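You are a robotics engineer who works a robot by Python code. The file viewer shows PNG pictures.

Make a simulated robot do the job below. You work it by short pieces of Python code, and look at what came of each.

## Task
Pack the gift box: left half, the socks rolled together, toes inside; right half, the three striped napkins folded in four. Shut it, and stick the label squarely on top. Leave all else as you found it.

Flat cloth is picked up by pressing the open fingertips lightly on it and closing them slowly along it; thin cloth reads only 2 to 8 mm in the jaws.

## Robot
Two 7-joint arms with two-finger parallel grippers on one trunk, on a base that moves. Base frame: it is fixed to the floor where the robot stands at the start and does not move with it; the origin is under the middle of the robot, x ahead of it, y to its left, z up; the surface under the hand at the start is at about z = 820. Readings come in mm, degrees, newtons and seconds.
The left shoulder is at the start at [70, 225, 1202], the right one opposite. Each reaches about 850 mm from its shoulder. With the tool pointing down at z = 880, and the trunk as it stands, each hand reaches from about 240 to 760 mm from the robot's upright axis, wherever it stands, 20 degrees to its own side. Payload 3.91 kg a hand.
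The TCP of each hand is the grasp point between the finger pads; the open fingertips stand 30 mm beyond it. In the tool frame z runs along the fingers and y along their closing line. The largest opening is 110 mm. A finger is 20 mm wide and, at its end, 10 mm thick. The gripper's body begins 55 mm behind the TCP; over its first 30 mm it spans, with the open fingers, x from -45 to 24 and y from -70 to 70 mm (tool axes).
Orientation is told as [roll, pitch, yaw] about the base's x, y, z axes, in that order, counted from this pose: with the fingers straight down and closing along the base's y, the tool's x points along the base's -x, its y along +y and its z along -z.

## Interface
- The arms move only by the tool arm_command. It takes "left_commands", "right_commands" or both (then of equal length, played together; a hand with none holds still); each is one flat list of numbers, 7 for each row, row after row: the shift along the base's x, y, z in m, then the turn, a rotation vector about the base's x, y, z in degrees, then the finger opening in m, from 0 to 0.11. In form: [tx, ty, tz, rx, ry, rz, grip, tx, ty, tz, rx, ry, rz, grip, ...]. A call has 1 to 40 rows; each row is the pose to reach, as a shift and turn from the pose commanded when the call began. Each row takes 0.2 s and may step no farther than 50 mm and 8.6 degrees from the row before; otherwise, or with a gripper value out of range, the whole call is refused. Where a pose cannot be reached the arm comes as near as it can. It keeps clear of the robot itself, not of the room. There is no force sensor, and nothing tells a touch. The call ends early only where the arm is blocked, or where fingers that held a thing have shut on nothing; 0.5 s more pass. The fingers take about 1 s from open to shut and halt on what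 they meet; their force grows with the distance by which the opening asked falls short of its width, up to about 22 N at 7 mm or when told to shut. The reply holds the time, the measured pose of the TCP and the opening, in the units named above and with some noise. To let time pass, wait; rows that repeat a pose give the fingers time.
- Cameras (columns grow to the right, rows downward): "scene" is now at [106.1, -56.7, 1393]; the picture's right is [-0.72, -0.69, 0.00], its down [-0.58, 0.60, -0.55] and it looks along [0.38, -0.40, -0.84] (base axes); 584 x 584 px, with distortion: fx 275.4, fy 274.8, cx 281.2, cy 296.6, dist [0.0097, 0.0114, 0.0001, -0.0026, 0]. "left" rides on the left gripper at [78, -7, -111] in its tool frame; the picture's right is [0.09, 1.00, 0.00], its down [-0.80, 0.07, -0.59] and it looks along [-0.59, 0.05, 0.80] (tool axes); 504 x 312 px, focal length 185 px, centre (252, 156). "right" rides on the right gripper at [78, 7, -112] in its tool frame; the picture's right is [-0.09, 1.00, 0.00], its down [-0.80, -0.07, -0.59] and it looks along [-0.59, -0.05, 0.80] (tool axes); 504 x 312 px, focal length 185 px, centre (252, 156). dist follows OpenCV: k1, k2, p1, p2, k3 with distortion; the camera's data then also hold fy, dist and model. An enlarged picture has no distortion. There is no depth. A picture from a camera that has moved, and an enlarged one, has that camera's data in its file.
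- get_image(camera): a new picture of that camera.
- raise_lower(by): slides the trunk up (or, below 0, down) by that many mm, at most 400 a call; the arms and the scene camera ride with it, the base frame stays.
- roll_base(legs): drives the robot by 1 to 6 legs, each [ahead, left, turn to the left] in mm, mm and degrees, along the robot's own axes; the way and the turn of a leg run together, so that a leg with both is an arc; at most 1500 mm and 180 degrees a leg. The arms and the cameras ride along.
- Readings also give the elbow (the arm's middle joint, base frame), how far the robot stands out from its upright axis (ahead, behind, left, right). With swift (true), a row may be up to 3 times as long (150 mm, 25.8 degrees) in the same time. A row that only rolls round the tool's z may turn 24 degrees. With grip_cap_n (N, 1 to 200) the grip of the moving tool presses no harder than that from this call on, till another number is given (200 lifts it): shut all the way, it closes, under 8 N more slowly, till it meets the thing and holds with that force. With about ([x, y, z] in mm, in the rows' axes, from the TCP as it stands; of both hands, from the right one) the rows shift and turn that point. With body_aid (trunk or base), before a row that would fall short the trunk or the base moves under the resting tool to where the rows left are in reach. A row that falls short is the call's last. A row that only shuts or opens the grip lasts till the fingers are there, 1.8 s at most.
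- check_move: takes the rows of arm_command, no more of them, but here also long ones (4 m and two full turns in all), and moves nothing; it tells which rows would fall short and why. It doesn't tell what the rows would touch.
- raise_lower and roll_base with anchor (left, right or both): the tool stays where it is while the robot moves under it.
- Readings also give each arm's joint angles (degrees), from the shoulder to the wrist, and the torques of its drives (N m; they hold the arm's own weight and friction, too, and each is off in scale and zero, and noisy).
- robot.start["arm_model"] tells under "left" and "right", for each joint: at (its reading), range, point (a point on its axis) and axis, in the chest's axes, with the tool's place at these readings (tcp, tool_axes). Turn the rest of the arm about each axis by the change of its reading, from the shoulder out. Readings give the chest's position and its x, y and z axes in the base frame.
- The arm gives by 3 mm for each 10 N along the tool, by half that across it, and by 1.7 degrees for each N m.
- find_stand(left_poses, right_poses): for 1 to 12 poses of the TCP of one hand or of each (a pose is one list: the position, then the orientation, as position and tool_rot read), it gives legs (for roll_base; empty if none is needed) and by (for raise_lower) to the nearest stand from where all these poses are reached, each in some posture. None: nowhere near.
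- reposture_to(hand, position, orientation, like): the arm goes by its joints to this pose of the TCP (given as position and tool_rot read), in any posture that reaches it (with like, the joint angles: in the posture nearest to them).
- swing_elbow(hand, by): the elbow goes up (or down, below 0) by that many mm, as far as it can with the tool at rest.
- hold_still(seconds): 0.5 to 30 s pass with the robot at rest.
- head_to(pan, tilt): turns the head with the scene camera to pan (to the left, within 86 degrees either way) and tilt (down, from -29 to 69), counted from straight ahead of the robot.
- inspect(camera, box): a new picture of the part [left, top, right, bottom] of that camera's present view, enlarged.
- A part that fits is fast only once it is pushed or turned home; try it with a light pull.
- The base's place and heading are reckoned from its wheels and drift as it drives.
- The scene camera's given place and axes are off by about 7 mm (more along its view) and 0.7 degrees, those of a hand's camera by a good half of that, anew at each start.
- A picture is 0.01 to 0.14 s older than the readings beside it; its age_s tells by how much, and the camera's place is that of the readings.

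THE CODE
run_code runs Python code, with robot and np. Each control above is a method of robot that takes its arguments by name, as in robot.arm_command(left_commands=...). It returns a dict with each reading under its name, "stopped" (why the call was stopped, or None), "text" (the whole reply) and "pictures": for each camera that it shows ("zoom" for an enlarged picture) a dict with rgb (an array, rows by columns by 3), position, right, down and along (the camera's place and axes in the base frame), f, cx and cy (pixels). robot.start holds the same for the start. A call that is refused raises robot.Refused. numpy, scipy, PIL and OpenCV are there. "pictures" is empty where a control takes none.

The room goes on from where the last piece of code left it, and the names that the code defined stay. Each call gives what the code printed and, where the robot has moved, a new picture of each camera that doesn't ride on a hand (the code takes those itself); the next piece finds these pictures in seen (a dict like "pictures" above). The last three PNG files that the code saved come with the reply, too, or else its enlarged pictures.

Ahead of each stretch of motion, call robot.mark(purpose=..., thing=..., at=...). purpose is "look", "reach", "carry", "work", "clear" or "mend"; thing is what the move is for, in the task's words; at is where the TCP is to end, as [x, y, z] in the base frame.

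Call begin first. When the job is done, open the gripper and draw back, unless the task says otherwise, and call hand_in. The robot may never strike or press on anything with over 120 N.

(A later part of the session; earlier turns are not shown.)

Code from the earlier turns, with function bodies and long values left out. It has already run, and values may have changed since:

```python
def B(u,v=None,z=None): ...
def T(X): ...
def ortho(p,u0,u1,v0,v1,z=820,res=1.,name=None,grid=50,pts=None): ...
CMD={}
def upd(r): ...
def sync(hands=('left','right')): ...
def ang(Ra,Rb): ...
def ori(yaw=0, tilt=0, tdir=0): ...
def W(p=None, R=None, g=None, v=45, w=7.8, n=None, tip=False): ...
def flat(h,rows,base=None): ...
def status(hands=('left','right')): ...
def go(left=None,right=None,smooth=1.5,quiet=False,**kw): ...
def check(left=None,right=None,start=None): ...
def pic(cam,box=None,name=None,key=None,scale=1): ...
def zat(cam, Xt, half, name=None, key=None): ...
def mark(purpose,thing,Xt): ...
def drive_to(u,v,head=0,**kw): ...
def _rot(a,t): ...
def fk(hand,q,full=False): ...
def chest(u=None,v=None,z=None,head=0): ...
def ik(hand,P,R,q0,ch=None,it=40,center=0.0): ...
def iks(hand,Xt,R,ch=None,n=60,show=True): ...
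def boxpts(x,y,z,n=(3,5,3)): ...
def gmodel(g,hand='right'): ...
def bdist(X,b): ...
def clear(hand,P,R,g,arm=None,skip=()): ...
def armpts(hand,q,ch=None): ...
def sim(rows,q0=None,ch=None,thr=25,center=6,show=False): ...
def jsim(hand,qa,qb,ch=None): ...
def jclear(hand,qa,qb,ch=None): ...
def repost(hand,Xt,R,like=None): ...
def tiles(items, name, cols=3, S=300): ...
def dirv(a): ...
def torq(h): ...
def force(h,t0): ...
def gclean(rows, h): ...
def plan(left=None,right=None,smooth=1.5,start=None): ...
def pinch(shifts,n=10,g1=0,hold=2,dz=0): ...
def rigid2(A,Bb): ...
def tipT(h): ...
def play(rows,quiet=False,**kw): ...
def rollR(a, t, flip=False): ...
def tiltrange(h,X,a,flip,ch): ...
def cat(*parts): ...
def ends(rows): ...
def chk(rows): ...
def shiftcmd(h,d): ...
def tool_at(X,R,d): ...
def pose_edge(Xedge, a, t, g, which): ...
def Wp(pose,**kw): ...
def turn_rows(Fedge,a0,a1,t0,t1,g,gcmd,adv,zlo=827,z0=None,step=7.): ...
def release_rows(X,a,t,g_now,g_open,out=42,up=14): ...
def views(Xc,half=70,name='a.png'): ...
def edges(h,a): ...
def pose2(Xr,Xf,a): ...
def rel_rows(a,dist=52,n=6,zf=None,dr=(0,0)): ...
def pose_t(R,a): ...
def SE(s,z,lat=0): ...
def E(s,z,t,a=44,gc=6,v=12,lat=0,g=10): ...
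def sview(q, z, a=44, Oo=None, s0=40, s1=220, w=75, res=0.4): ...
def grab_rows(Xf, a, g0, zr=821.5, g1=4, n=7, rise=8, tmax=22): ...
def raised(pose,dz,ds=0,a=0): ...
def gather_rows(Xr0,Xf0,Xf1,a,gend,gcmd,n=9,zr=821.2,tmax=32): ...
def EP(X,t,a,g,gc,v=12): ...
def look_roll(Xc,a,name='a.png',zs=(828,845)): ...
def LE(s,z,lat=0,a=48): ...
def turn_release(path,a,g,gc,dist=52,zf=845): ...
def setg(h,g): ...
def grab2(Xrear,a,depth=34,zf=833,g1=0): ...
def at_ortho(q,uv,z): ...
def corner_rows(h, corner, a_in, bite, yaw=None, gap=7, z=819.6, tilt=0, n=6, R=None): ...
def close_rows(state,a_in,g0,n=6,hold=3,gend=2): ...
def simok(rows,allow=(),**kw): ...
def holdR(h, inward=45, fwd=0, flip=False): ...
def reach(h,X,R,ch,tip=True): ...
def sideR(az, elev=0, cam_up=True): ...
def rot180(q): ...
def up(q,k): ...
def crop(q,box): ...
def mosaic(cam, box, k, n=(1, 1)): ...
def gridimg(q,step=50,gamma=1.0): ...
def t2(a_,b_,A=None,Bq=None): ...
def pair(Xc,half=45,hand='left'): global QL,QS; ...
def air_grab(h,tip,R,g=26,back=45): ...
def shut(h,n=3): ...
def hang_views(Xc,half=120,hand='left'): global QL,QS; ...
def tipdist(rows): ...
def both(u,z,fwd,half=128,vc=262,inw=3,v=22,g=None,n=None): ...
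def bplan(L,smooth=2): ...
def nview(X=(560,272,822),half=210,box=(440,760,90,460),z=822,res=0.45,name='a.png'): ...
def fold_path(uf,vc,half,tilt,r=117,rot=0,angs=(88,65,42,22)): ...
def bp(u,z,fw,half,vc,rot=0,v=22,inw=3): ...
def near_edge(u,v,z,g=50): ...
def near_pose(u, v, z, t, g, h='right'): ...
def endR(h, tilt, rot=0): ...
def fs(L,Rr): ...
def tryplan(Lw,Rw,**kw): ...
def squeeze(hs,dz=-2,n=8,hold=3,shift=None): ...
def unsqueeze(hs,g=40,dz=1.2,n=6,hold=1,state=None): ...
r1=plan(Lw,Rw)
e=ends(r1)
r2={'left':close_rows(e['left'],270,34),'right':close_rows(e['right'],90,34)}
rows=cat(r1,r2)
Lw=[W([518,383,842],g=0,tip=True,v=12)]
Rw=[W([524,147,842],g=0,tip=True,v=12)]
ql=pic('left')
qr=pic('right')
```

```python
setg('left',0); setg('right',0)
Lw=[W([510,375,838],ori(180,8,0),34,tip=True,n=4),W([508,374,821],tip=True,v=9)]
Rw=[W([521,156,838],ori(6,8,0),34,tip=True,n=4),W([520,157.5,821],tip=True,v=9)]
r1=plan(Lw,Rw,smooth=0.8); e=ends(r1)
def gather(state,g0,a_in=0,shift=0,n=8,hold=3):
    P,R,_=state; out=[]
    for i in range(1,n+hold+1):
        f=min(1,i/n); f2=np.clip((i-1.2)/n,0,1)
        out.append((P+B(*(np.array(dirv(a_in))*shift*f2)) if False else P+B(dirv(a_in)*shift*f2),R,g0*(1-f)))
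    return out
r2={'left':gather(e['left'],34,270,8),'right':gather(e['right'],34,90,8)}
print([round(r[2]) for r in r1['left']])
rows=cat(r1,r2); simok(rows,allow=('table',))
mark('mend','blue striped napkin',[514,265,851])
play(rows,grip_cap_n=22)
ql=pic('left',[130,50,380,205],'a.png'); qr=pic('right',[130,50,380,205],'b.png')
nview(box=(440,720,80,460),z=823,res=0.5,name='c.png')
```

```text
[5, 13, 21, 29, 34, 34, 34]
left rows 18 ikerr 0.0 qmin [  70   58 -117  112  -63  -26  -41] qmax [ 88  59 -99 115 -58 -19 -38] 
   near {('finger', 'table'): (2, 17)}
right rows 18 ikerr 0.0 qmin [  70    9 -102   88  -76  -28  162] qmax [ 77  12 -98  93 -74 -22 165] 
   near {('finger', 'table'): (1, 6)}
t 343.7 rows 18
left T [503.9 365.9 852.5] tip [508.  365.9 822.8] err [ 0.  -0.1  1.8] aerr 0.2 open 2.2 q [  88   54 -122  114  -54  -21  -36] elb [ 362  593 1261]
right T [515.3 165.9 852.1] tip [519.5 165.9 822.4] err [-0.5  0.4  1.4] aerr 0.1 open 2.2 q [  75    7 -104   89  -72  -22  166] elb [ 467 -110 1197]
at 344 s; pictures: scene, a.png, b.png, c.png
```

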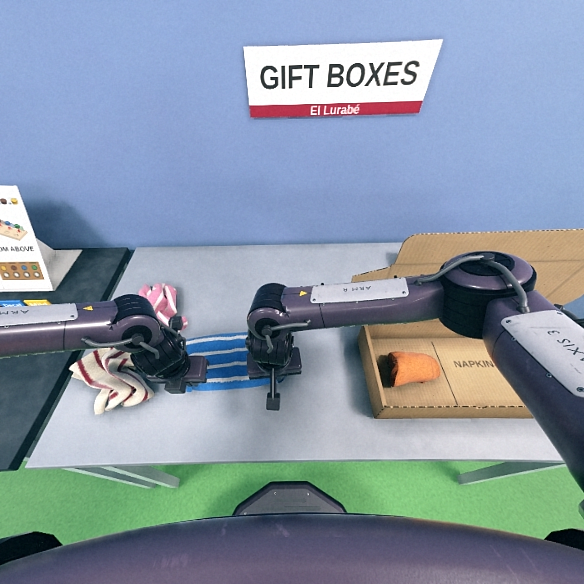

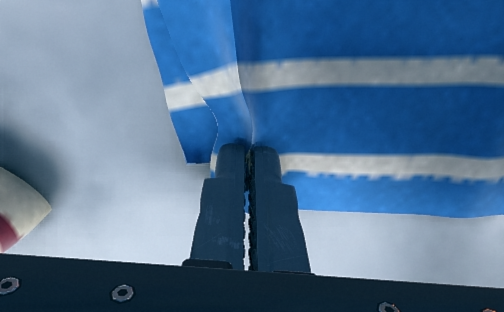

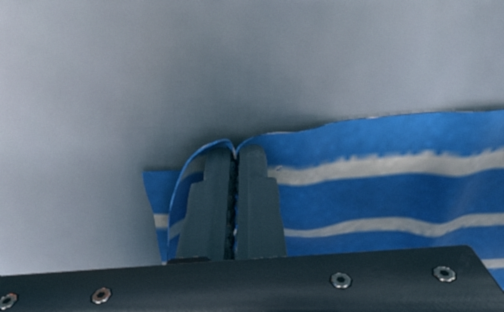

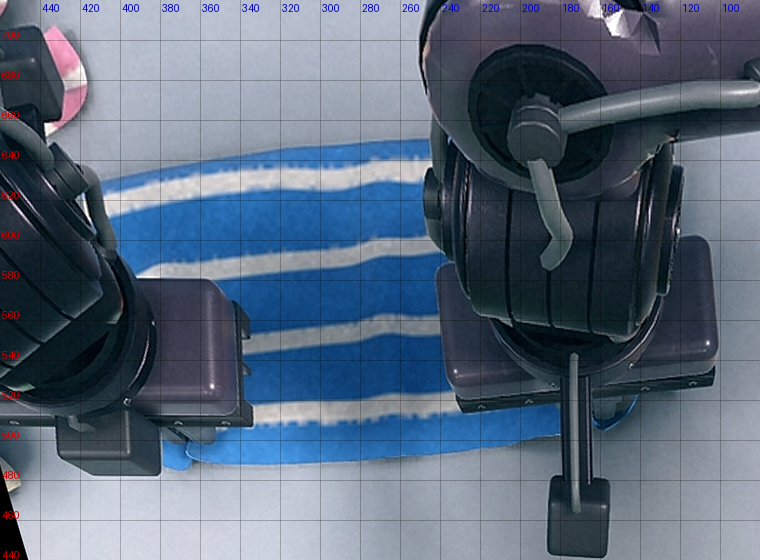

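```python
setg('left',0); setg('right',0)
def two(pts,hL=('left',),v=25):
    Lw=[W([p[0],p[2],p[4]],None,0,tip=True,v=v) for p in pts]
    Rw=[W([p[1],p[3],p[4]],None,0,tip=True,v=v) for p in pts]
    return plan(Lw,Rw)
rows=two([(528,541,366,166,848),(595,609,366,166,912),(650,664,366,166,938),(668,682,366,166,930)])
simok(rows,allow=('table',))
mark('mend','blue striped napkin',[675,266,960])
play(rows)
nview(box=(440,720,80,460),z=821,res=0.5,name='c.png')
qr=pic('right'); ortho(qr,440,720,80,460,z=821,res=0.5,name='b.png',grid=20)
ql=pic('left',None,'a.png',scale=2)
```

```text
left rows 10 ikerr 0.0 qmin [  85   41 -117   86  -71  -21  -44] qmax [  96   55 -107  113  -57    0  -36] 
   near {('finger', 'table'): (8, 0)}
right rows 10 ikerr 0.0 qmin [  74   -1 -104   58  -77  -23  145] qmax [ 91   8 -99  88 -74   1 164] 
   near {('finger', 'table'): (8, 0)}
t 346.4 rows 10
left T [663.5 365.3 959.8] tip [667.7 365.2 930.1] err [-0.3 -0.7  0.1] aerr 0.2 open 2.2 q [  99   41 -114   88  -67    2  -43] elb [ 412  540 1308]
right T [677.3 167.  960.5] tip [681.4 166.9 930.8] err [-0.5  1.   0.8] aerr 0.1 open 2.2 q [  91   -1 -103   60  -75    0  146] elb [ 478  -69 1275]
at 346 s; pictures: scene, c.png, b.png, a.png
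```

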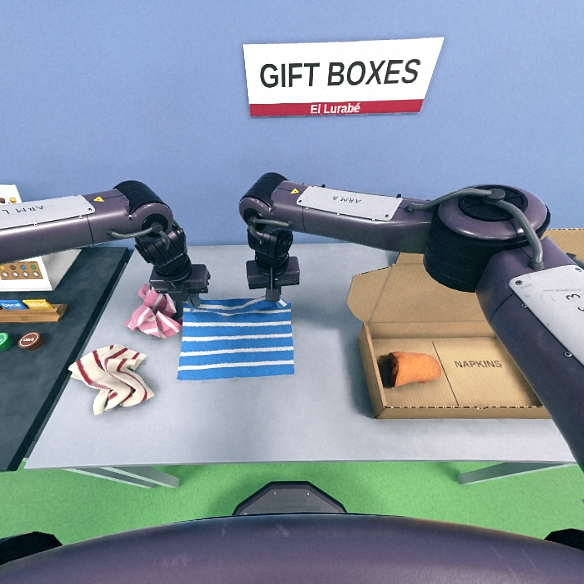

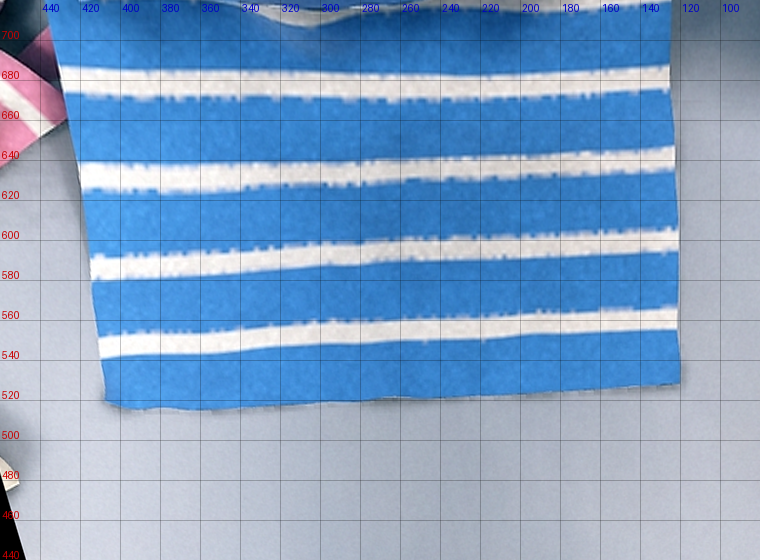

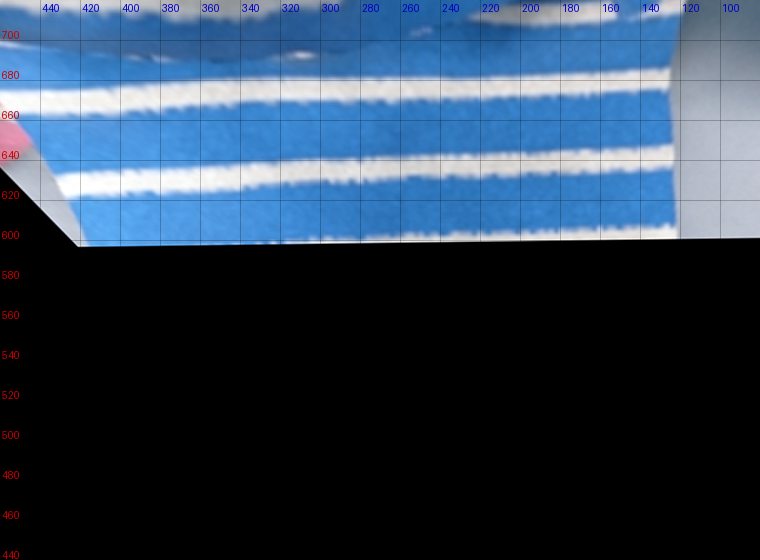

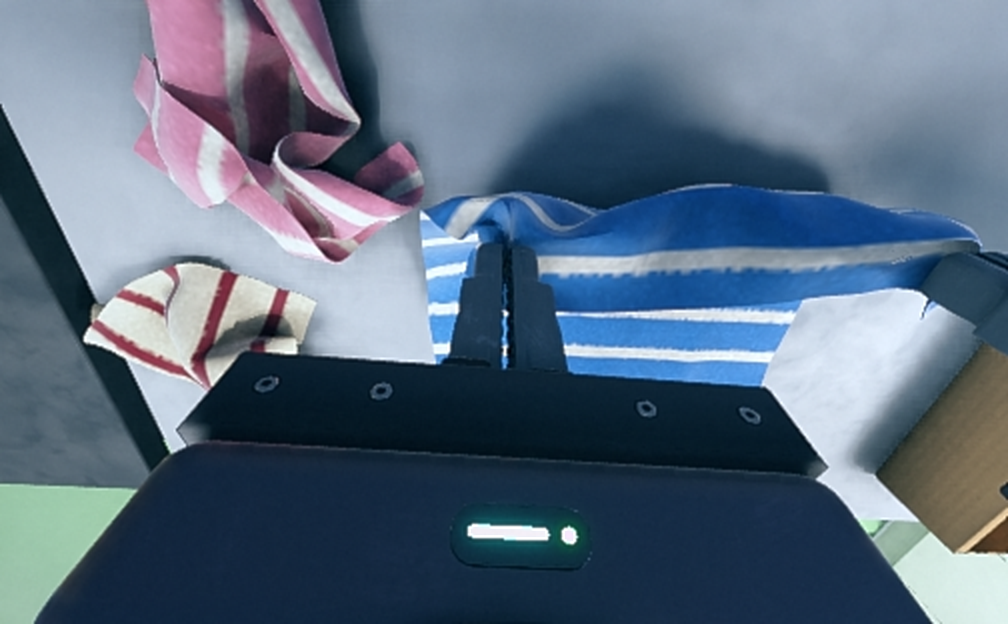

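```python
rows=two([(657,670,367,167,918),(603,616,366,166,877),(562,574,365,165,846),(540,552,364,164,832)],v=22)
simok(rows,allow=('table',))
mark('work','blue striped napkin',[546,264,862])
play(rows)
nview(box=(440,720,80,460),z=824,res=0.5,name='c.png')
qr=pic('right'); ortho(qr,480,640,90,430,z=824,res=0.35,name='b.png',grid=20)
ql=pic('left'); ortho(ql,480,700,200,440,z=824,res=0.35,name='a.png',grid=20)
```

```text
left rows 9 ikerr 0.0 qmin [  80   41 -113   88  -67  -20  -43] qmax [  98   54 -108  108  -62    1  -39] 
   near {('finger', 'table'): (13, 8)}
right rows 9 ikerr 0.0 qmin [  75    0 -103   61  -74  -22  146] qmax [  90    8 -100   84  -73   -1  160] 
   near {('finger', 'table'): (12, 8)}
t 348.6 rows 9
left T [535.9 363.4 861.5] tip [540.  363.4 831.8] err [ 0.  -0.6 -0.2] aerr 0.2 open 2.2 q [  89   52 -120  110  -56  -17  -36] elb [ 373  582 1265]
right T [547.1 164.6 861.8] tip [551.3 164.6 832.1] err [-0.7  0.6  0.1] aerr 0.1 open 2.2 q [  79    6 -106   86  -70  -17  163] elb [ 472 -107 1216]
at 349 s; pictures: scene, c.png, b.png, a.png
```

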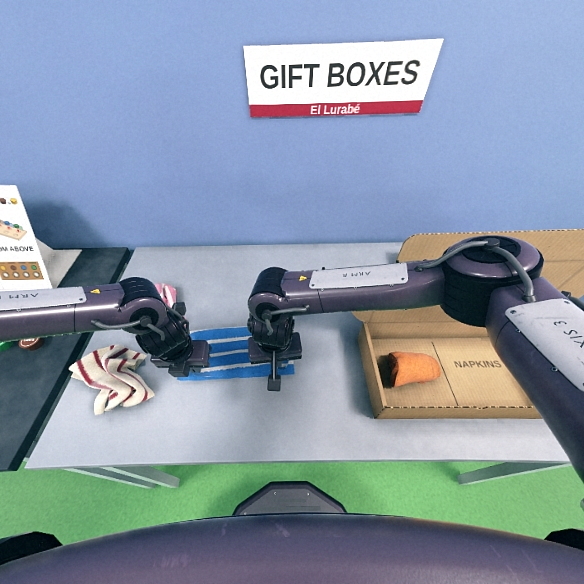

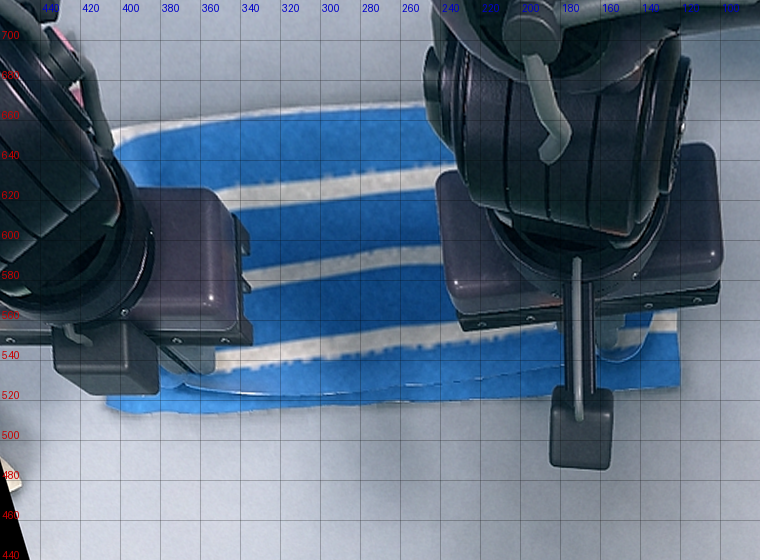

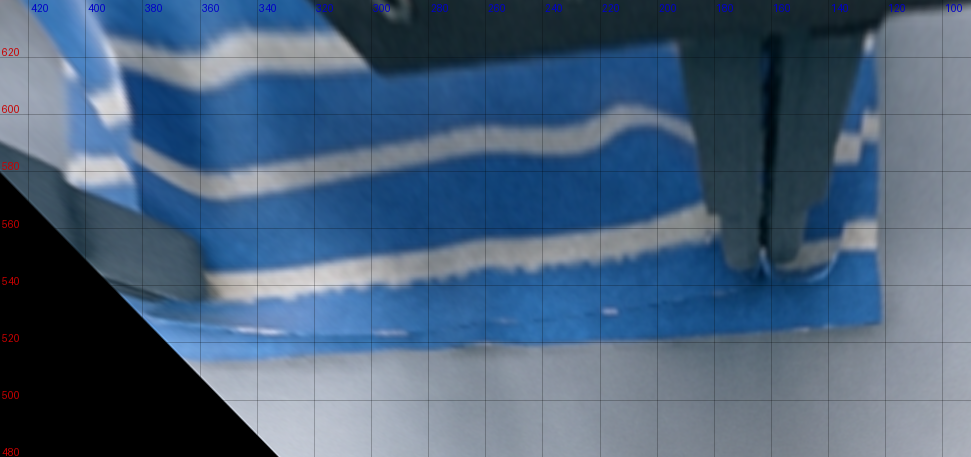

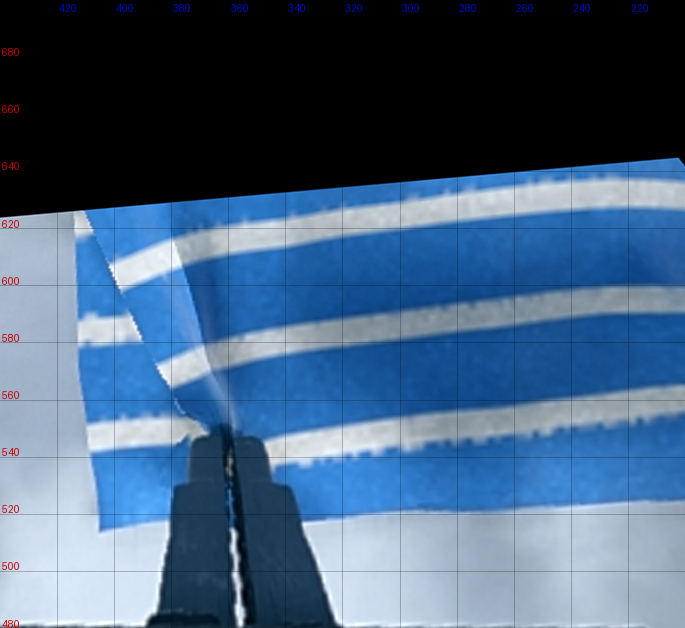

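```python
r0=two([(535,545,364,164,825.5)],v=6); e=ends(r0)
def ungather(state,g1,a_out=0,shift=0,n=6,hold=1):
    P,R,_=state; out=[]
    for i in range(1,n+hold+1):
        f=min(1,i/n); f2=np.clip((i-1.2)/n,0,1)
        out.append((P+B(dirv(a_out)*shift*f2),R,2+(g1-2)*f))
    return out
r1={'left':ungather(e['left'],34,90,14,hold=2),'right':ungather(e['right'],34,270,14,hold=2)}
Lw=[W([535,378,862],tip=True,v=25),W([600,330,885],ori(183,0,0),38,tip=True),W([648,270,862],ori(183,8,183),38,tip=True)]
Rw=[W([545,150,862],tip=True,v=25),W([540,205,880],ori(6,8,0),38,tip=True),W([543,266,862],ori(5,8,3),38,tip=True)]
r2=plan(Lw,Rw,start=ends(r1))
rows=cat(r0,r1,r2); simok(rows,allow=('table',)); print(tipdist(rows))
mark('clear','blue striped napkin',[540,264,890])
play(cat(r0,r1),grip_cap_n=200)
mark('reach','blue striped napkin',[595,268,892])
play(plan(Lw,Rw))
nview(box=(460,740,80,460),z=824,res=0.5,name='c.png')
qr=pic('right'); ortho(qr,480,680,90,440,z=823,res=0.35,name='b.png',grid=20)
ql=pic('left'); ortho(ql,540,740,90,440,z=825,res=0.35,name='a.png',grid=20)
```

```text
left rows 19 ikerr 0.0 qmin [  74   16 -116   62  -74  -22  -43] qmax [  87   57 -100  110  -58   14  -36] 
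   near {('finger', 'table'): (6, 3)}
right rows 19 ikerr 0.0 qmin [  71  -10 -103   69  -78  -25  158] qmax [ 80  11 -97  89 -72 -16 167] 
   near {('finger', 'table'): (6, 11)}
[200, 200, 200, 200, 200, 204, 209, 213, 218, 223, 227, 228, 228, 223, 192, 148, 111, 100, 105]
t 351.5 rows 12
left T [530.8 377.8 855.4] tip [535.1 377.6 825.7] err [-0.  -0.2  0.2] aerr 0.5 open 34.4 q [  88   54 -121  110  -54  -18  -39] elb [ 362  593 1263]
right T [540.4 150.3 855. ] tip [544.4 150.2 825.3] err [-0.4  0.3 -0.2] aerr 0.4 open 34.4 q [  79    9 -108   88  -69  -18  163] elb [ 471 -118 1216]
t 353.8 rows 7
left T [652.3 269.1 891.4] tip [648.1 268.9 861.7] err [ 0.1 -1.1 -0.3] aerr 0.1 open 38.4 q [  89   17 -115   64  -72   16  -39] elb [ 467  429 1264]
right T [538.9 265.8 891.4] tip [543.1 265.9 861.7] err [ 0.1 -0.  -0.3] aerr 0.2 open 38.4 q [  81  -12 -104   70  -75  -13  167] elb [ 463  -11 1227]
at 354 s; pictures: scene, c.png, b.png, a.png
```

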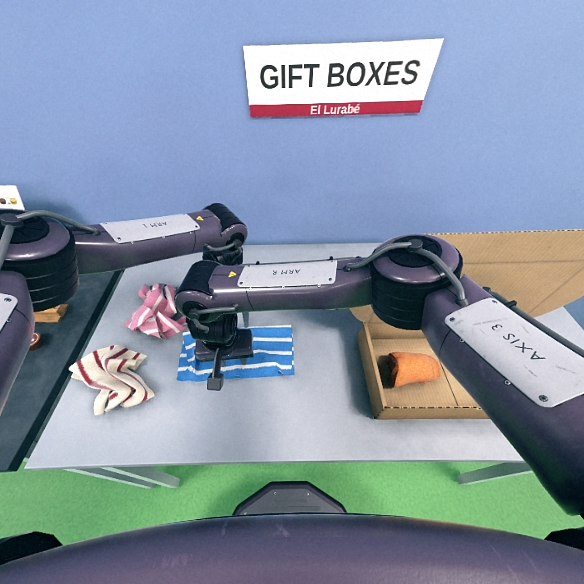

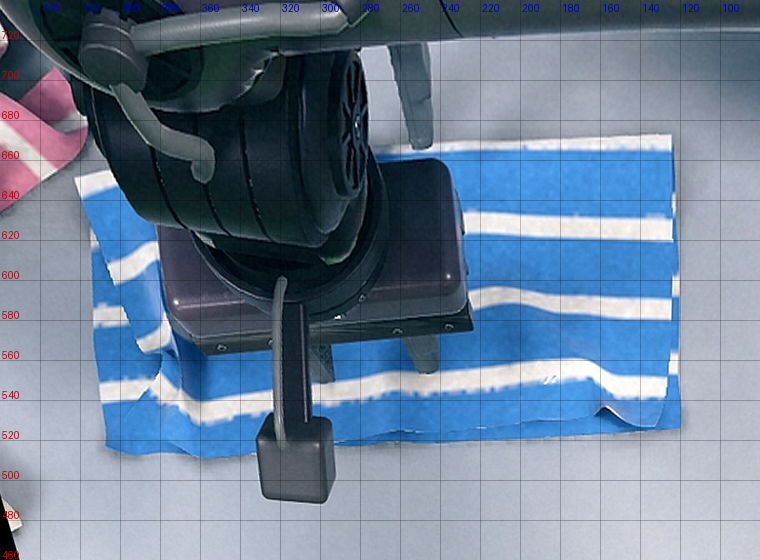

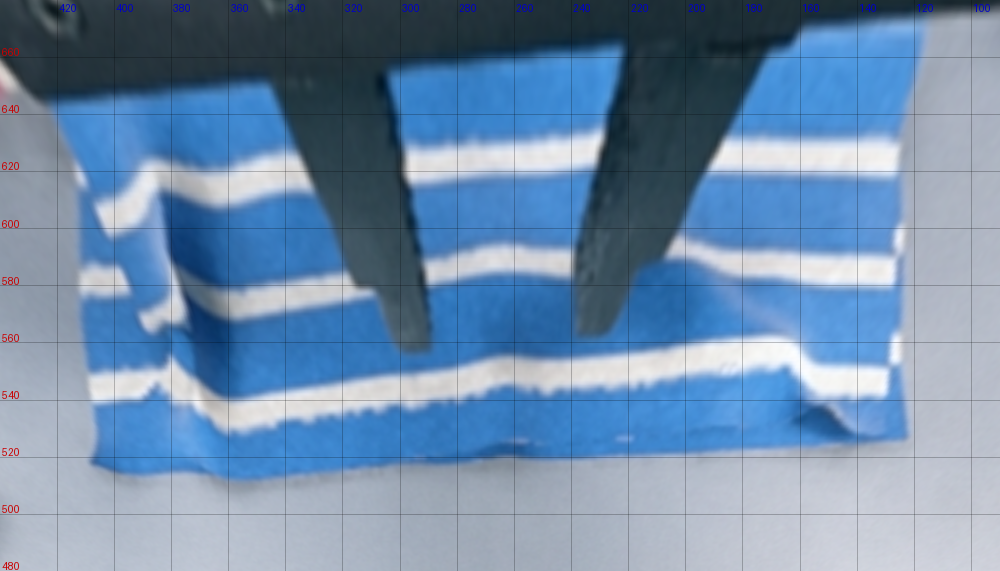

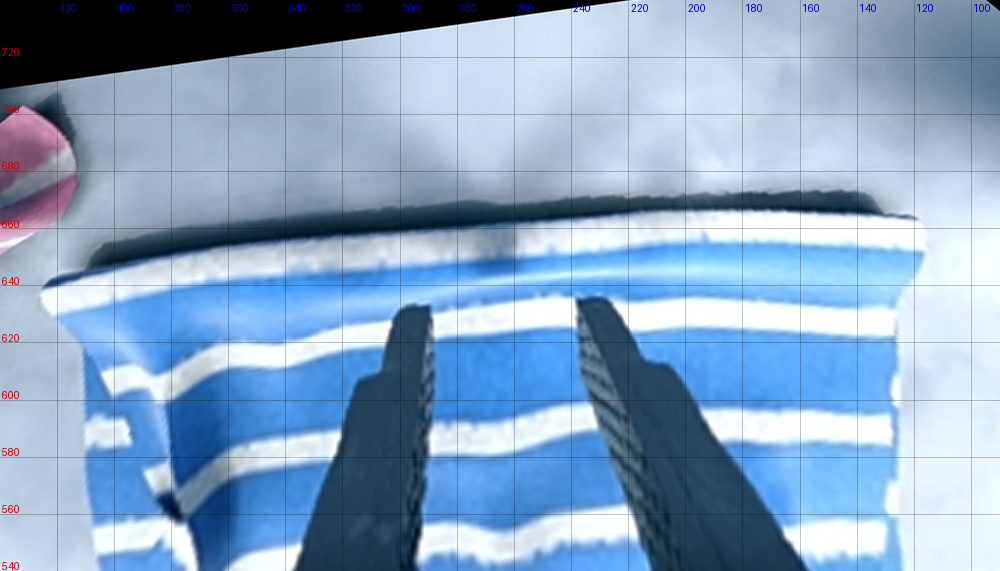

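```python
Lw=[W([646,270,821],tip=True,v=16)]
Rw=[W([542,266,821],tip=True,v=16)]
r1=plan(Lw,Rw,smooth=1.0); e=ends(r1)
r2={'left':gather(e['left'],38),'right':gather(e['right'],38)}
rows=cat(r1,r2); simok(rows,allow=('table',))
mark('reach','blue striped napkin',[594,268,851])
play(rows,grip_cap_n=22)
setg('left',0); setg('right',0)
nview(box=(460,740,80,460),z=824,res=0.5,name='c.png')
qr=pic('right'); ortho(qr,480,620,90,440,z=823,res=0.35,name='b.png',grid=20)
ql=pic('left',None,'a.png',scale=2)
```

```text
left rows 15 ikerr 0.0 qmin [  83   14 -117   57  -71   14  -42] qmax [  88   16 -115   62  -68   16  -39] 
   near {('finger', 'table'): (2, 14)}
right rows 15 ikerr 0.0 qmin [  63  -11 -101   62  -79  -34  153] qmax [ 78 -10 -88  69 -75 -16 165] 
   near {('finger', 'table'): (1, 3)}
t 359.8 rows 15
left T [650.7 269.6 852.7] tip [646.5 269.4 823. ] err [ 0.5 -0.6  2. ] aerr 0.1 open 3.1 q [  84   15 -116   59  -68   15  -40] elb [ 467  418 1241]
right T [537.9 265.9 852.6] tip [542.  266.  822.9] err [0.  0.1 1.9] aerr 0.2 open 2.2 q [  76  -13 -106   65  -70  -14  164] elb [ 456   -6 1205]
at 360 s; pictures: scene, c.png, b.png, a.png
```

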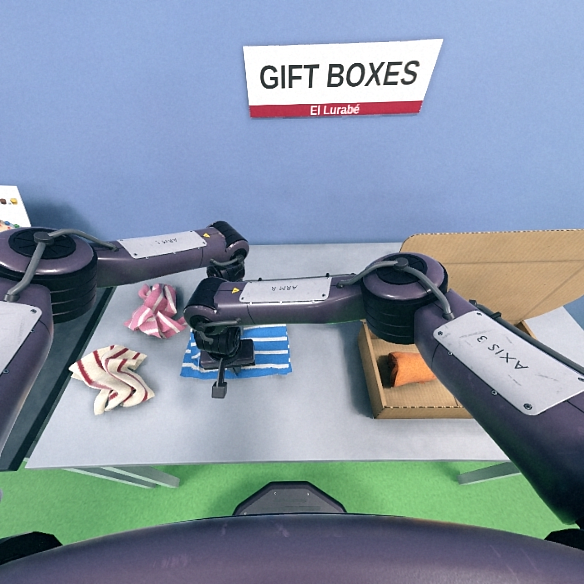

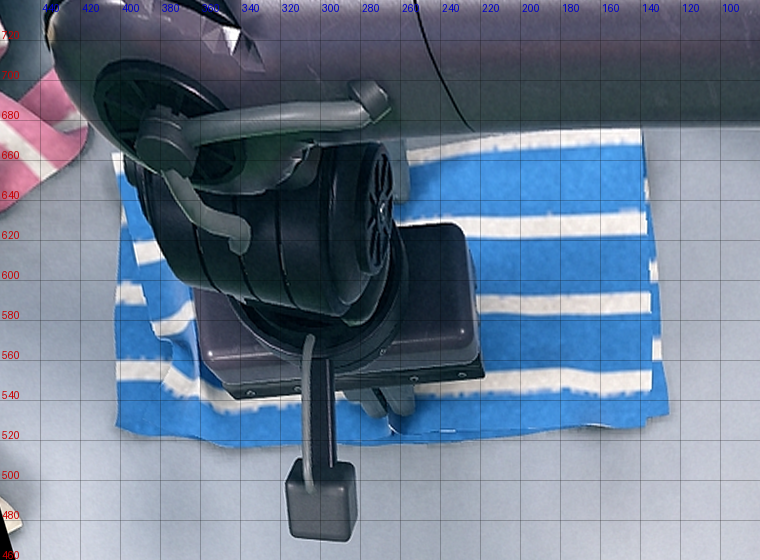

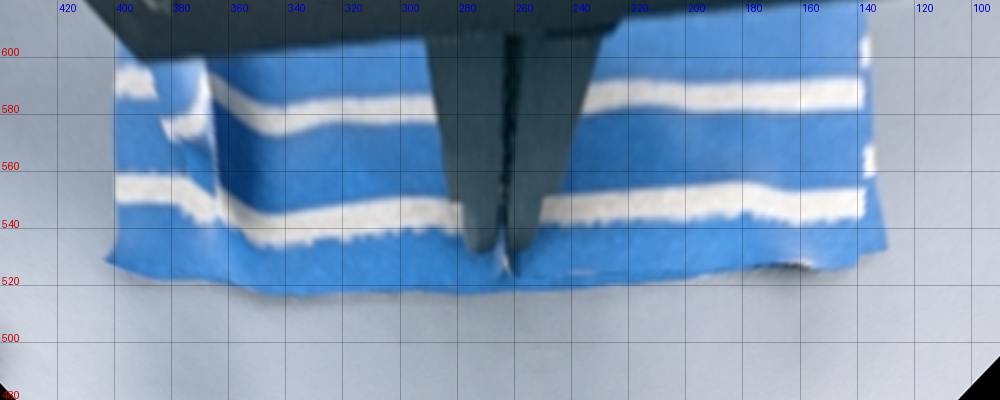

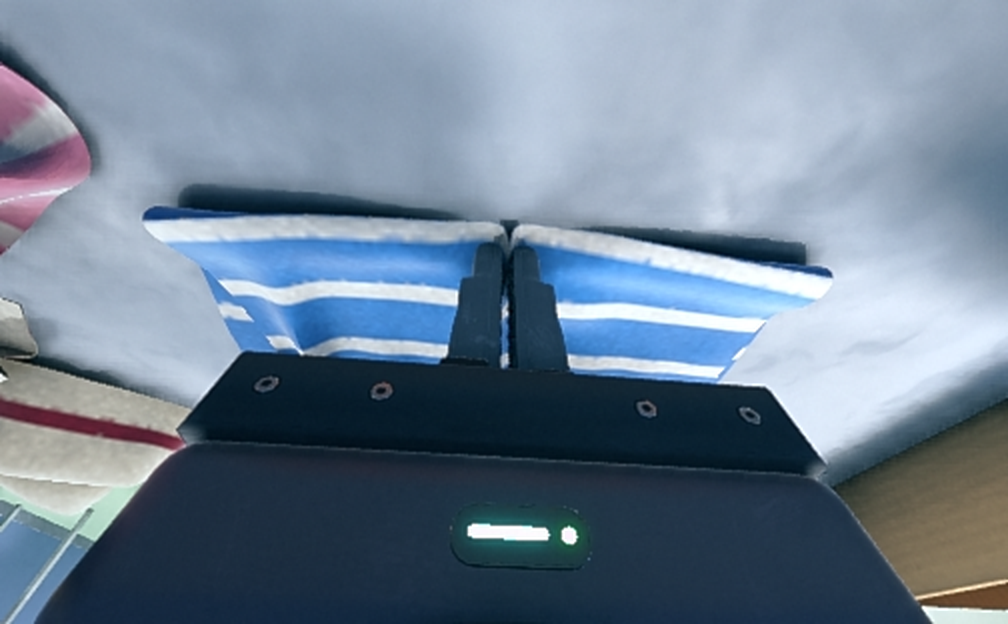

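```python
r1=unsqueeze(['left','right'],40,dz=1.0)
Lw=[W([646,268,858],tip=True,v=25),W([651,200,872],ori(183,8,183),34,tip=True),W([652,135,858],ori(182,8,182),34,tip=True)]
Rw=[W([542,264,858],tip=True,v=25),W([544,196,872],ori(6,8,2),34,tip=True),W([547,132,858],ori(5,8,2),34,tip=True)]
r2=plan(Lw,Rw,start=ends(r1))
rows=cat(r1,r2); simok(rows,allow=('table',)); print(tipdist(rows))
mark('mend','blue striped napkin',[599,133,888])
play(rows,grip_cap_n=200)
nview(box=(460,740,80,460),z=824,res=0.5,name='c.png')
qr=pic('right'); ortho(qr,490,640,80,260,z=823,res=0.25,name='b.png',grid=20)
ql=pic('left'); ortho(ql,560,710,80,260,z=826,res=0.25,name='a.png',grid=20)
```

```text
left rows 13 ikerr 0.0 qmin [  83   -9 -120   40  -72   14  -42] qmax [  88   15 -114   61  -69   25  -36] 
   near {('finger', 'table'): (3, 6)}
right rows 13 ikerr 0.0 qmin [  65  -12 -102   62  -81  -30  154] qmax [ 78  15 -90  93 -73 -19 164] 
   near {('finger', 'table'): (2, 3)}
[104, 104, 104, 104, 104, 104, 104, 104, 104, 106, 106, 106, 105]
t 368.8 rows 13
left T [655.9 135.3 888.2] tip [651.8 135.  858.5] err [-0.3  0.1  0.5] aerr 0.3 open 34.7 q [  85   -6 -114   43  -74   20  -37] elb [ 471  308 1244]
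right T [542.6 131.6 887.8] tip [546.8 131.5 858.1] err [-0.2 -0.3  0.1] aerr 0.4 open 34.1 q [  83   13 -105   94  -72  -16  166] elb [ 472 -141 1234]
at 369 s; pictures: scene, c.png, b.png, a.png
```

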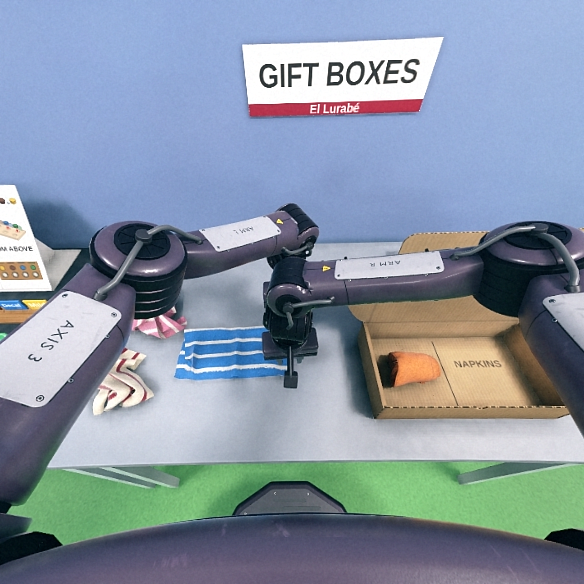

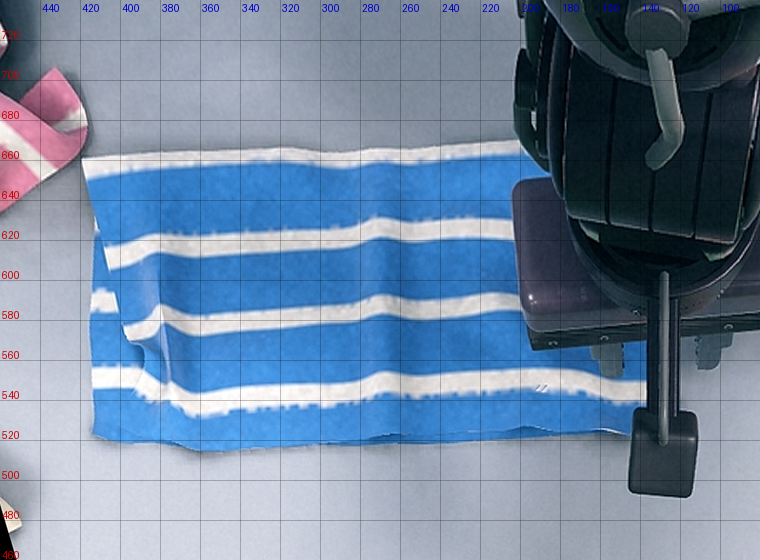

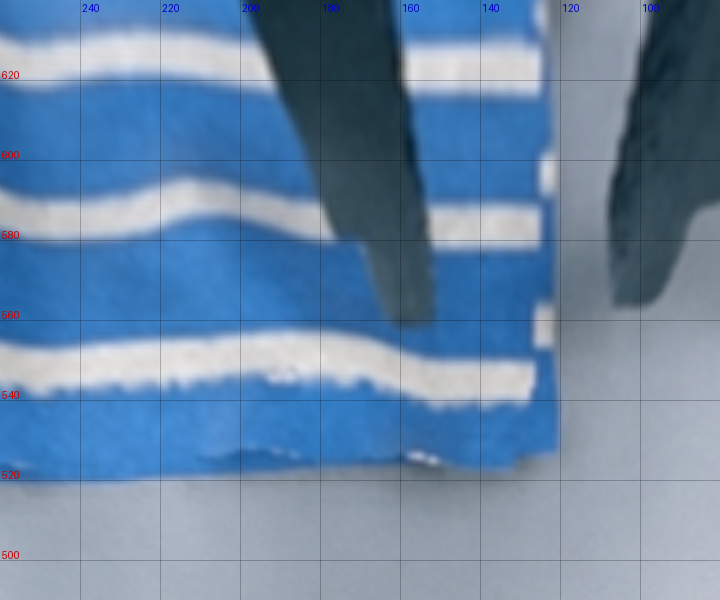

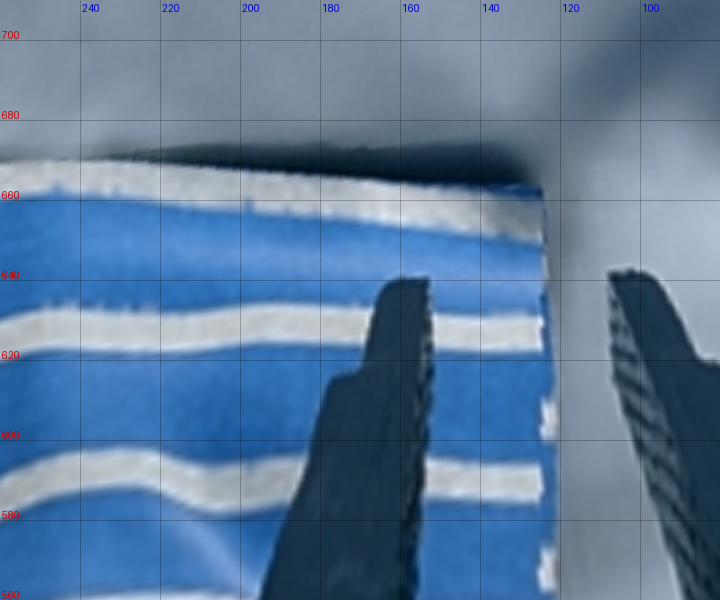

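```python
Lw=[W([650,134,820.5],ori(182,7,182),tip=True,v=16)]
Rw=[W([546,132,820.5],ori(4,7,2),tip=True,v=16)]
r1=plan(Lw,Rw,smooth=1.0); e=ends(r1)
r2={'left':close_rows(e['left'],92,34,n=8),'right':close_rows(e['right'],92,34,n=8)}
rows=cat(r1,r2); simok(rows,allow=('table',))
mark('reach','blue striped napkin',[598,149,851])
play(rows,grip_cap_n=22)
setg('left',0); setg('right',0)
ql=pic('left',[170,70,340,175],'a.png'); qr=pic('right',[170,70,340,175],'b.png')
nview(box=(460,740,80,460),z=824,res=0.5,name='c.png')
```

```text
left rows 15 ikerr 0.0 qmin [  81  -10 -119   37  -73   17  -38] qmax [  84   -6 -116   41  -70   22  -37] 
   near {('finger', 'table'): (1, 3)}
right rows 15 ikerr 0.0 qmin [  70   11 -104   85  -75  -25  158] qmax [ 80  14 -97  93 -72 -18 164] 
   near {('finger', 'table'): (1, 3)}
t 372.7 rows 15
left T [653.2 148.5 852.6] tip [649.6 148.4 822.8] err [ 0.1 -1.6  2.3] aerr 0.2 open 2.5 q [  82   -5 -116   43  -70   17  -37] elb [ 469  317 1225]
right T [541.6 147.1 852.5] tip [545.2 147.2 822.7] err [-0.2 -0.7  2.2] aerr 0.1 open 0.0 q [  79    9 -107   88  -69  -17  164] elb [ 471 -121 1214]
at 373 s; pictures: scene, a.png, b.png, c.png
```

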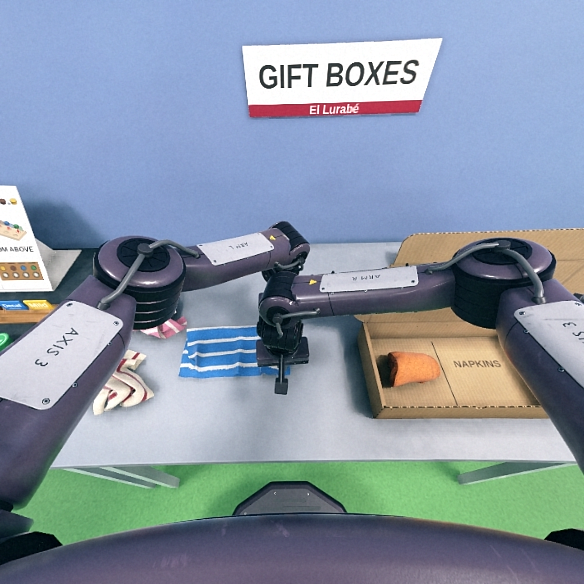

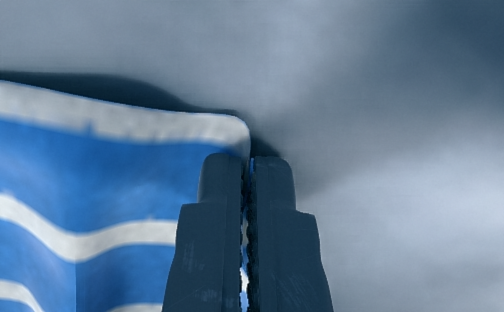

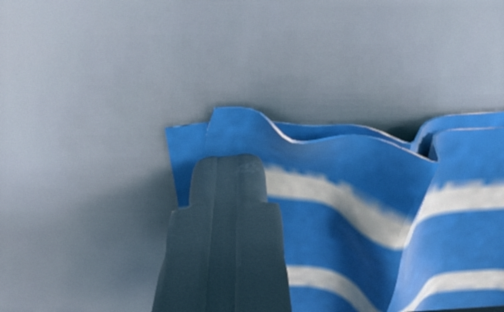

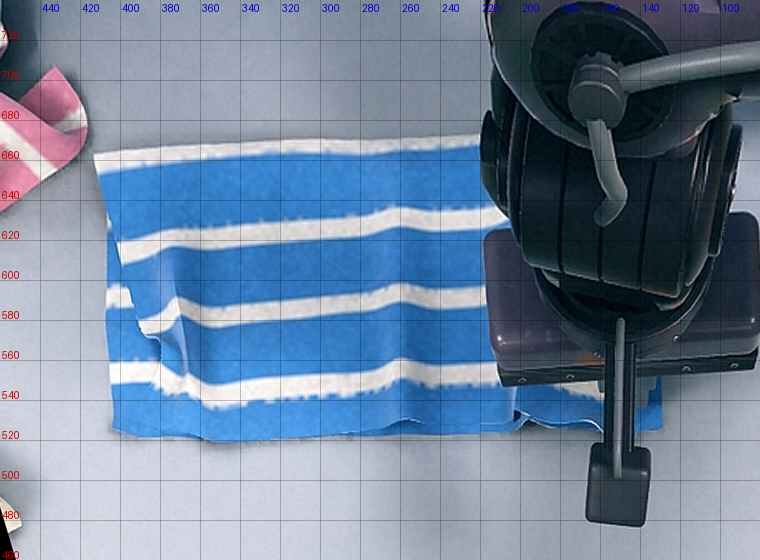

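```python
Rw=[W([545,147,830],None,0,tip=True,n=1),W([546,152,840],ori(3,6,2),32,tip=True,n=3)]
mark('mend','blue striped napkin',[543,152,870])
go(None,Rw,smooth=0.6)
qr=pic('right'); ortho(qr,500,600,100,240,z=822,res=0.2,name='b.png',grid=10)
pic('right',[170,60,340,165],'a.png');
```

```text
EXTRA {'right hand out of reach, approached as far as the arm can': 'row 4 (row 4: the arm would meet the other arm; short by 4.0 mm and 0.0 degrees)'}
STOPPED None
right T [541.8 149.1 864.8] tip [545.2 149.1 835. ] err [-1.  -2.8 -5. ] aerr 0.6 open 25.1 q [  89    5 -118   90  -62   -8  172] elb [ 479 -102 1264]
Traceback (most recent call last):
  File "code129", line 3, in <module>
    go(None,Rw,smooth=0.6)
    ~~^^^^^^^^^^^^^^^^^^^^
  File "code10", line 76, in go
    def go(left=None,right=None,smooth=1.5,quiet=False,**kw): return play(plan(left,right,smooth),quiet,**kw)
                                                                     ~~~~^^^^^^^^^^^^^^^^^^^^^^^^^^^^^^^^^^^^
  File "code29", line 10, in play
    print('STOPPED',r['stopped']); status(rows.keys()); sync(rows.keys()); raise RuntimeError('stopped')
                                                                           ^^^^^^^^^^^^^^^^^^^^^^^^^^^^^
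RuntimeError: stopped
at 375 s; pictures: scene
```

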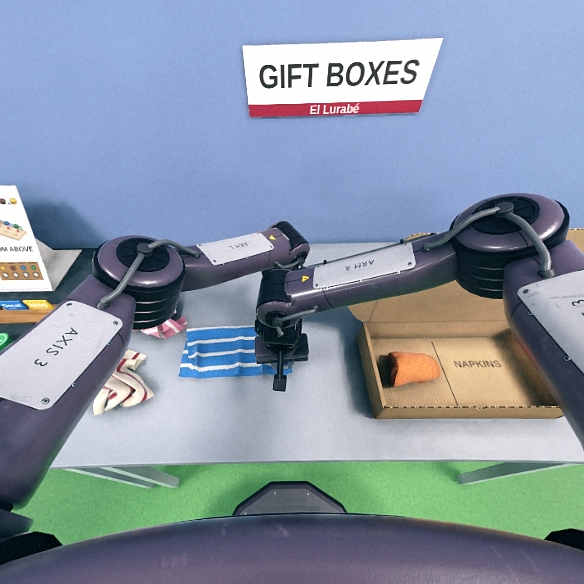

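```python
status()
qr=pic('right'); ortho(qr,500,600,100,240,z=822,res=0.2,name='b.png',grid=10)
pic('right',[170,60,340,165],'a.png');
print(CMD['right'][2],CMD['left'][2])
```

```text
left T [653.4 149.4 852.7] tip [649.8 149.3 822.9] err [ 0.3 -0.7  2.4] aerr 0.2 open 2.5 q [  82   -5 -116   43  -70   17  -37] elb [ 469  317 1225]
right T [541.8 149.1 864.8] tip [545.2 149.1 835. ] err [0. 0. 0.] aerr 0.0 open 25.1 q [  89    5 -118   90  -62   -8  172] elb [ 479 -102 1264]
32.0 0.0
at 375 s; pictures: b.png, a.png
```

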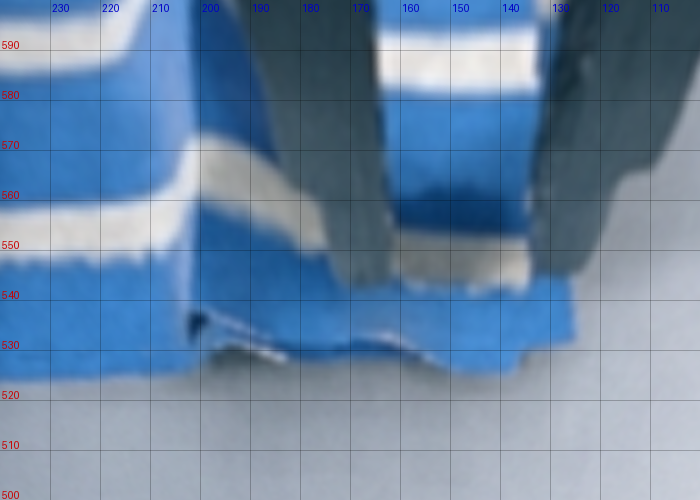

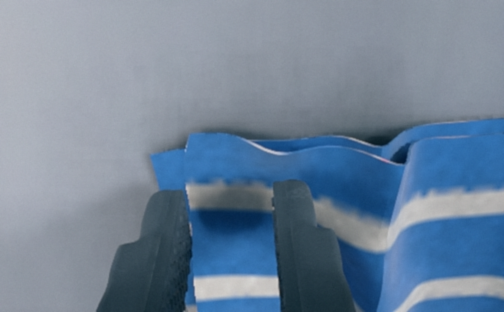

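```python
setg('right',25)
Rw=[W([545,152,833],ori(3,8.1,10),38,tip=True,n=2),W([545,152,820.5],tip=True,n=2)]
r1=plan(None,Rw,smooth=0.5); e=ends(r1)
r2={'right':close_rows(e['right'],92,38,n=9)}
simok(cat(r1,r2),allow=('table',))
mark('mend','blue striped napkin',[541,170,851])
play(r1)
pic('right',[170,60,340,165],'a.png')
play({'right':close_rows(CMD['right'],92,38,n=9)},grip_cap_n=22)
setg('right',0)
pic('right',[170,60,340,165],'b.png')
nview(box=(460,740,80,460),z=824,res=0.5,name='c.png')
```

```text
right rows 17 ikerr 0.0 qmin [  67    9 -110   83  -76  -28  158] qmax [ 83  12 -93  89 -67 -14 167] 
   near {('finger', 'table'): (1, 16)}
t 376.0 rows 5
right T [540.5 151.8 852.5] tip [544.7 152.5 822.8] err [-0.3  0.5  2.3] aerr 0.3 open 37.8 q [  81    9 -110   89  -65  -16  167] elb [ 473 -118 1225]
t 379.3 rows 12
right T [541.5 168.9 852.5] tip [545.7 169.6 822.8] err [ 1.3 -0.4  2.3] aerr 0.3 open 3.7 q [  85    4 -116   87  -62  -12  171] elb [ 477  -93 1243]
at 379 s; pictures: scene, a.png, b.png, c.png
```

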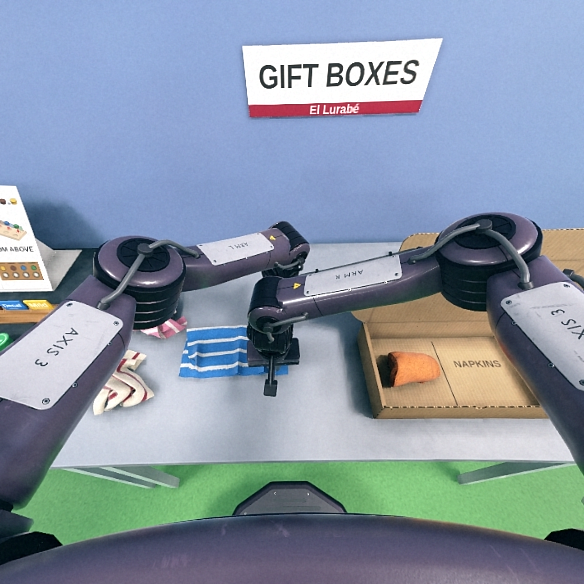

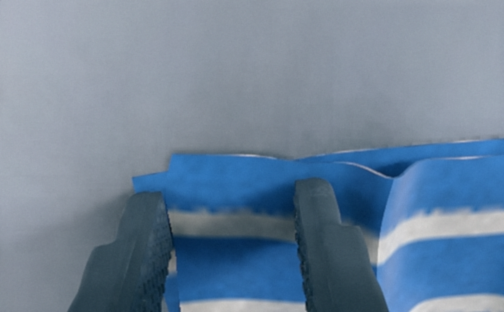

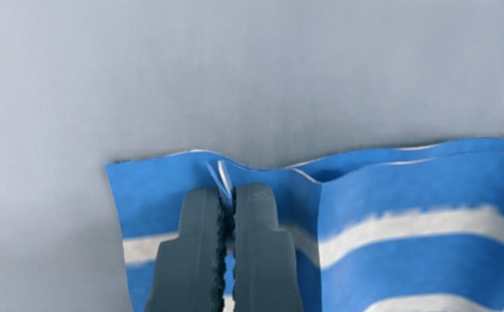

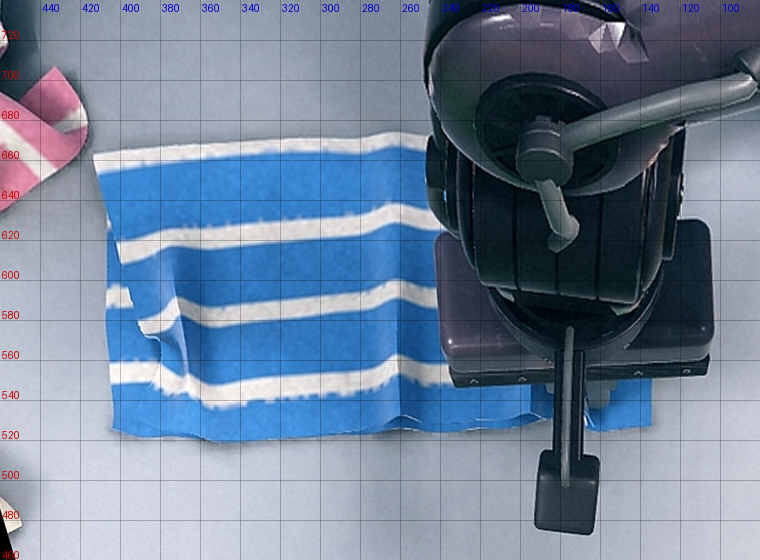

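```python
print(tipT('left'),tipT('right'))
Lw=[W([650,134,826],None,0,tip=True,n=3)]
Rw=[W([548,151,826],ori(3,8.5,2),0,tip=True,n=3)]
r0=plan(Lw,Rw,smooth=0.6); e=ends(r0)
for h in e: e[h]=(e[h][0]+np.array([0,0,-2.0]),e[h][1],0)
r1={'left':ungather(e['left'],36,270,16,hold=2),'right':ungather(e['right'],40,270,19,hold=2)}
Lw=[W([650,119,858],tip=True,v=25),W([651,190,874],ori(183,8,183),38,tip=True),W([650,258,860],ori(182,8,182),38,tip=True)]
Rw=[W([547,130,858],ori(3,9,2),tip=True,v=25),W([542,192,874],ori(4,10,2),38,tip=True),W([538,255,860],ori(3,10,2),38,tip=True)]
r2=plan(Lw,Rw,start=ends(r1))
rows=cat(r0,r1,r2); simok(rows,allow=('table',)); print(tipdist(rows))
mark('mend','blue striped napkin',[594,256,890])
play(rows,grip_cap_n=200)
nview(box=(460,740,70,450),z=824,res=0.5,name='c.png')
qr=pic('right'); ortho(qr,490,640,80,430,z=822,res=0.35,name='b.png',grid=20)
ql=pic('left'); ortho(ql,560,720,80,430,z=826,res=0.35,name='a.png',grid=20)
```

```text
[649.44 149.99 820.5 ] [544.37 169.99 820.5 ]
left rows 19 ikerr 0.0 qmin [  80  -14 -120   31  -73   19  -39] qmax [  89   13 -116   61  -70   23  -35] 
   near {('finger', 'table'): (2, 0)}
right rows 19 ikerr 0.0 qmin [  70   -8 -109   73  -79  -27  159] qmax [ 79  15 -96  92 -67 -17 169] 
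   near {('finger', 'table'): (2, 0)}
[106, 105, 104, 103, 103, 103, 103, 103, 103, 103, 103, 103, 103, 104, 105, 108, 110, 111, 112]
t 385.6 rows 19
left T [655.  258.3 890.3] tip [650.8 258.  860.6] err [0.8 0.1 0.6] aerr 0.3 open 38.4 q [  88   15 -113   62  -73   15  -40] elb [ 469  419 1258]
right T [533.2 255.1 889. ] tip [538.3 255.3 859.4] err [ 0.4  0.3 -0.5] aerr 0.4 open 37.2 q [  83  -10 -107   76  -72  -13  173] elb [ 467  -21 1236]
at 386 s; pictures: scene, c.png, b.png, a.png
```

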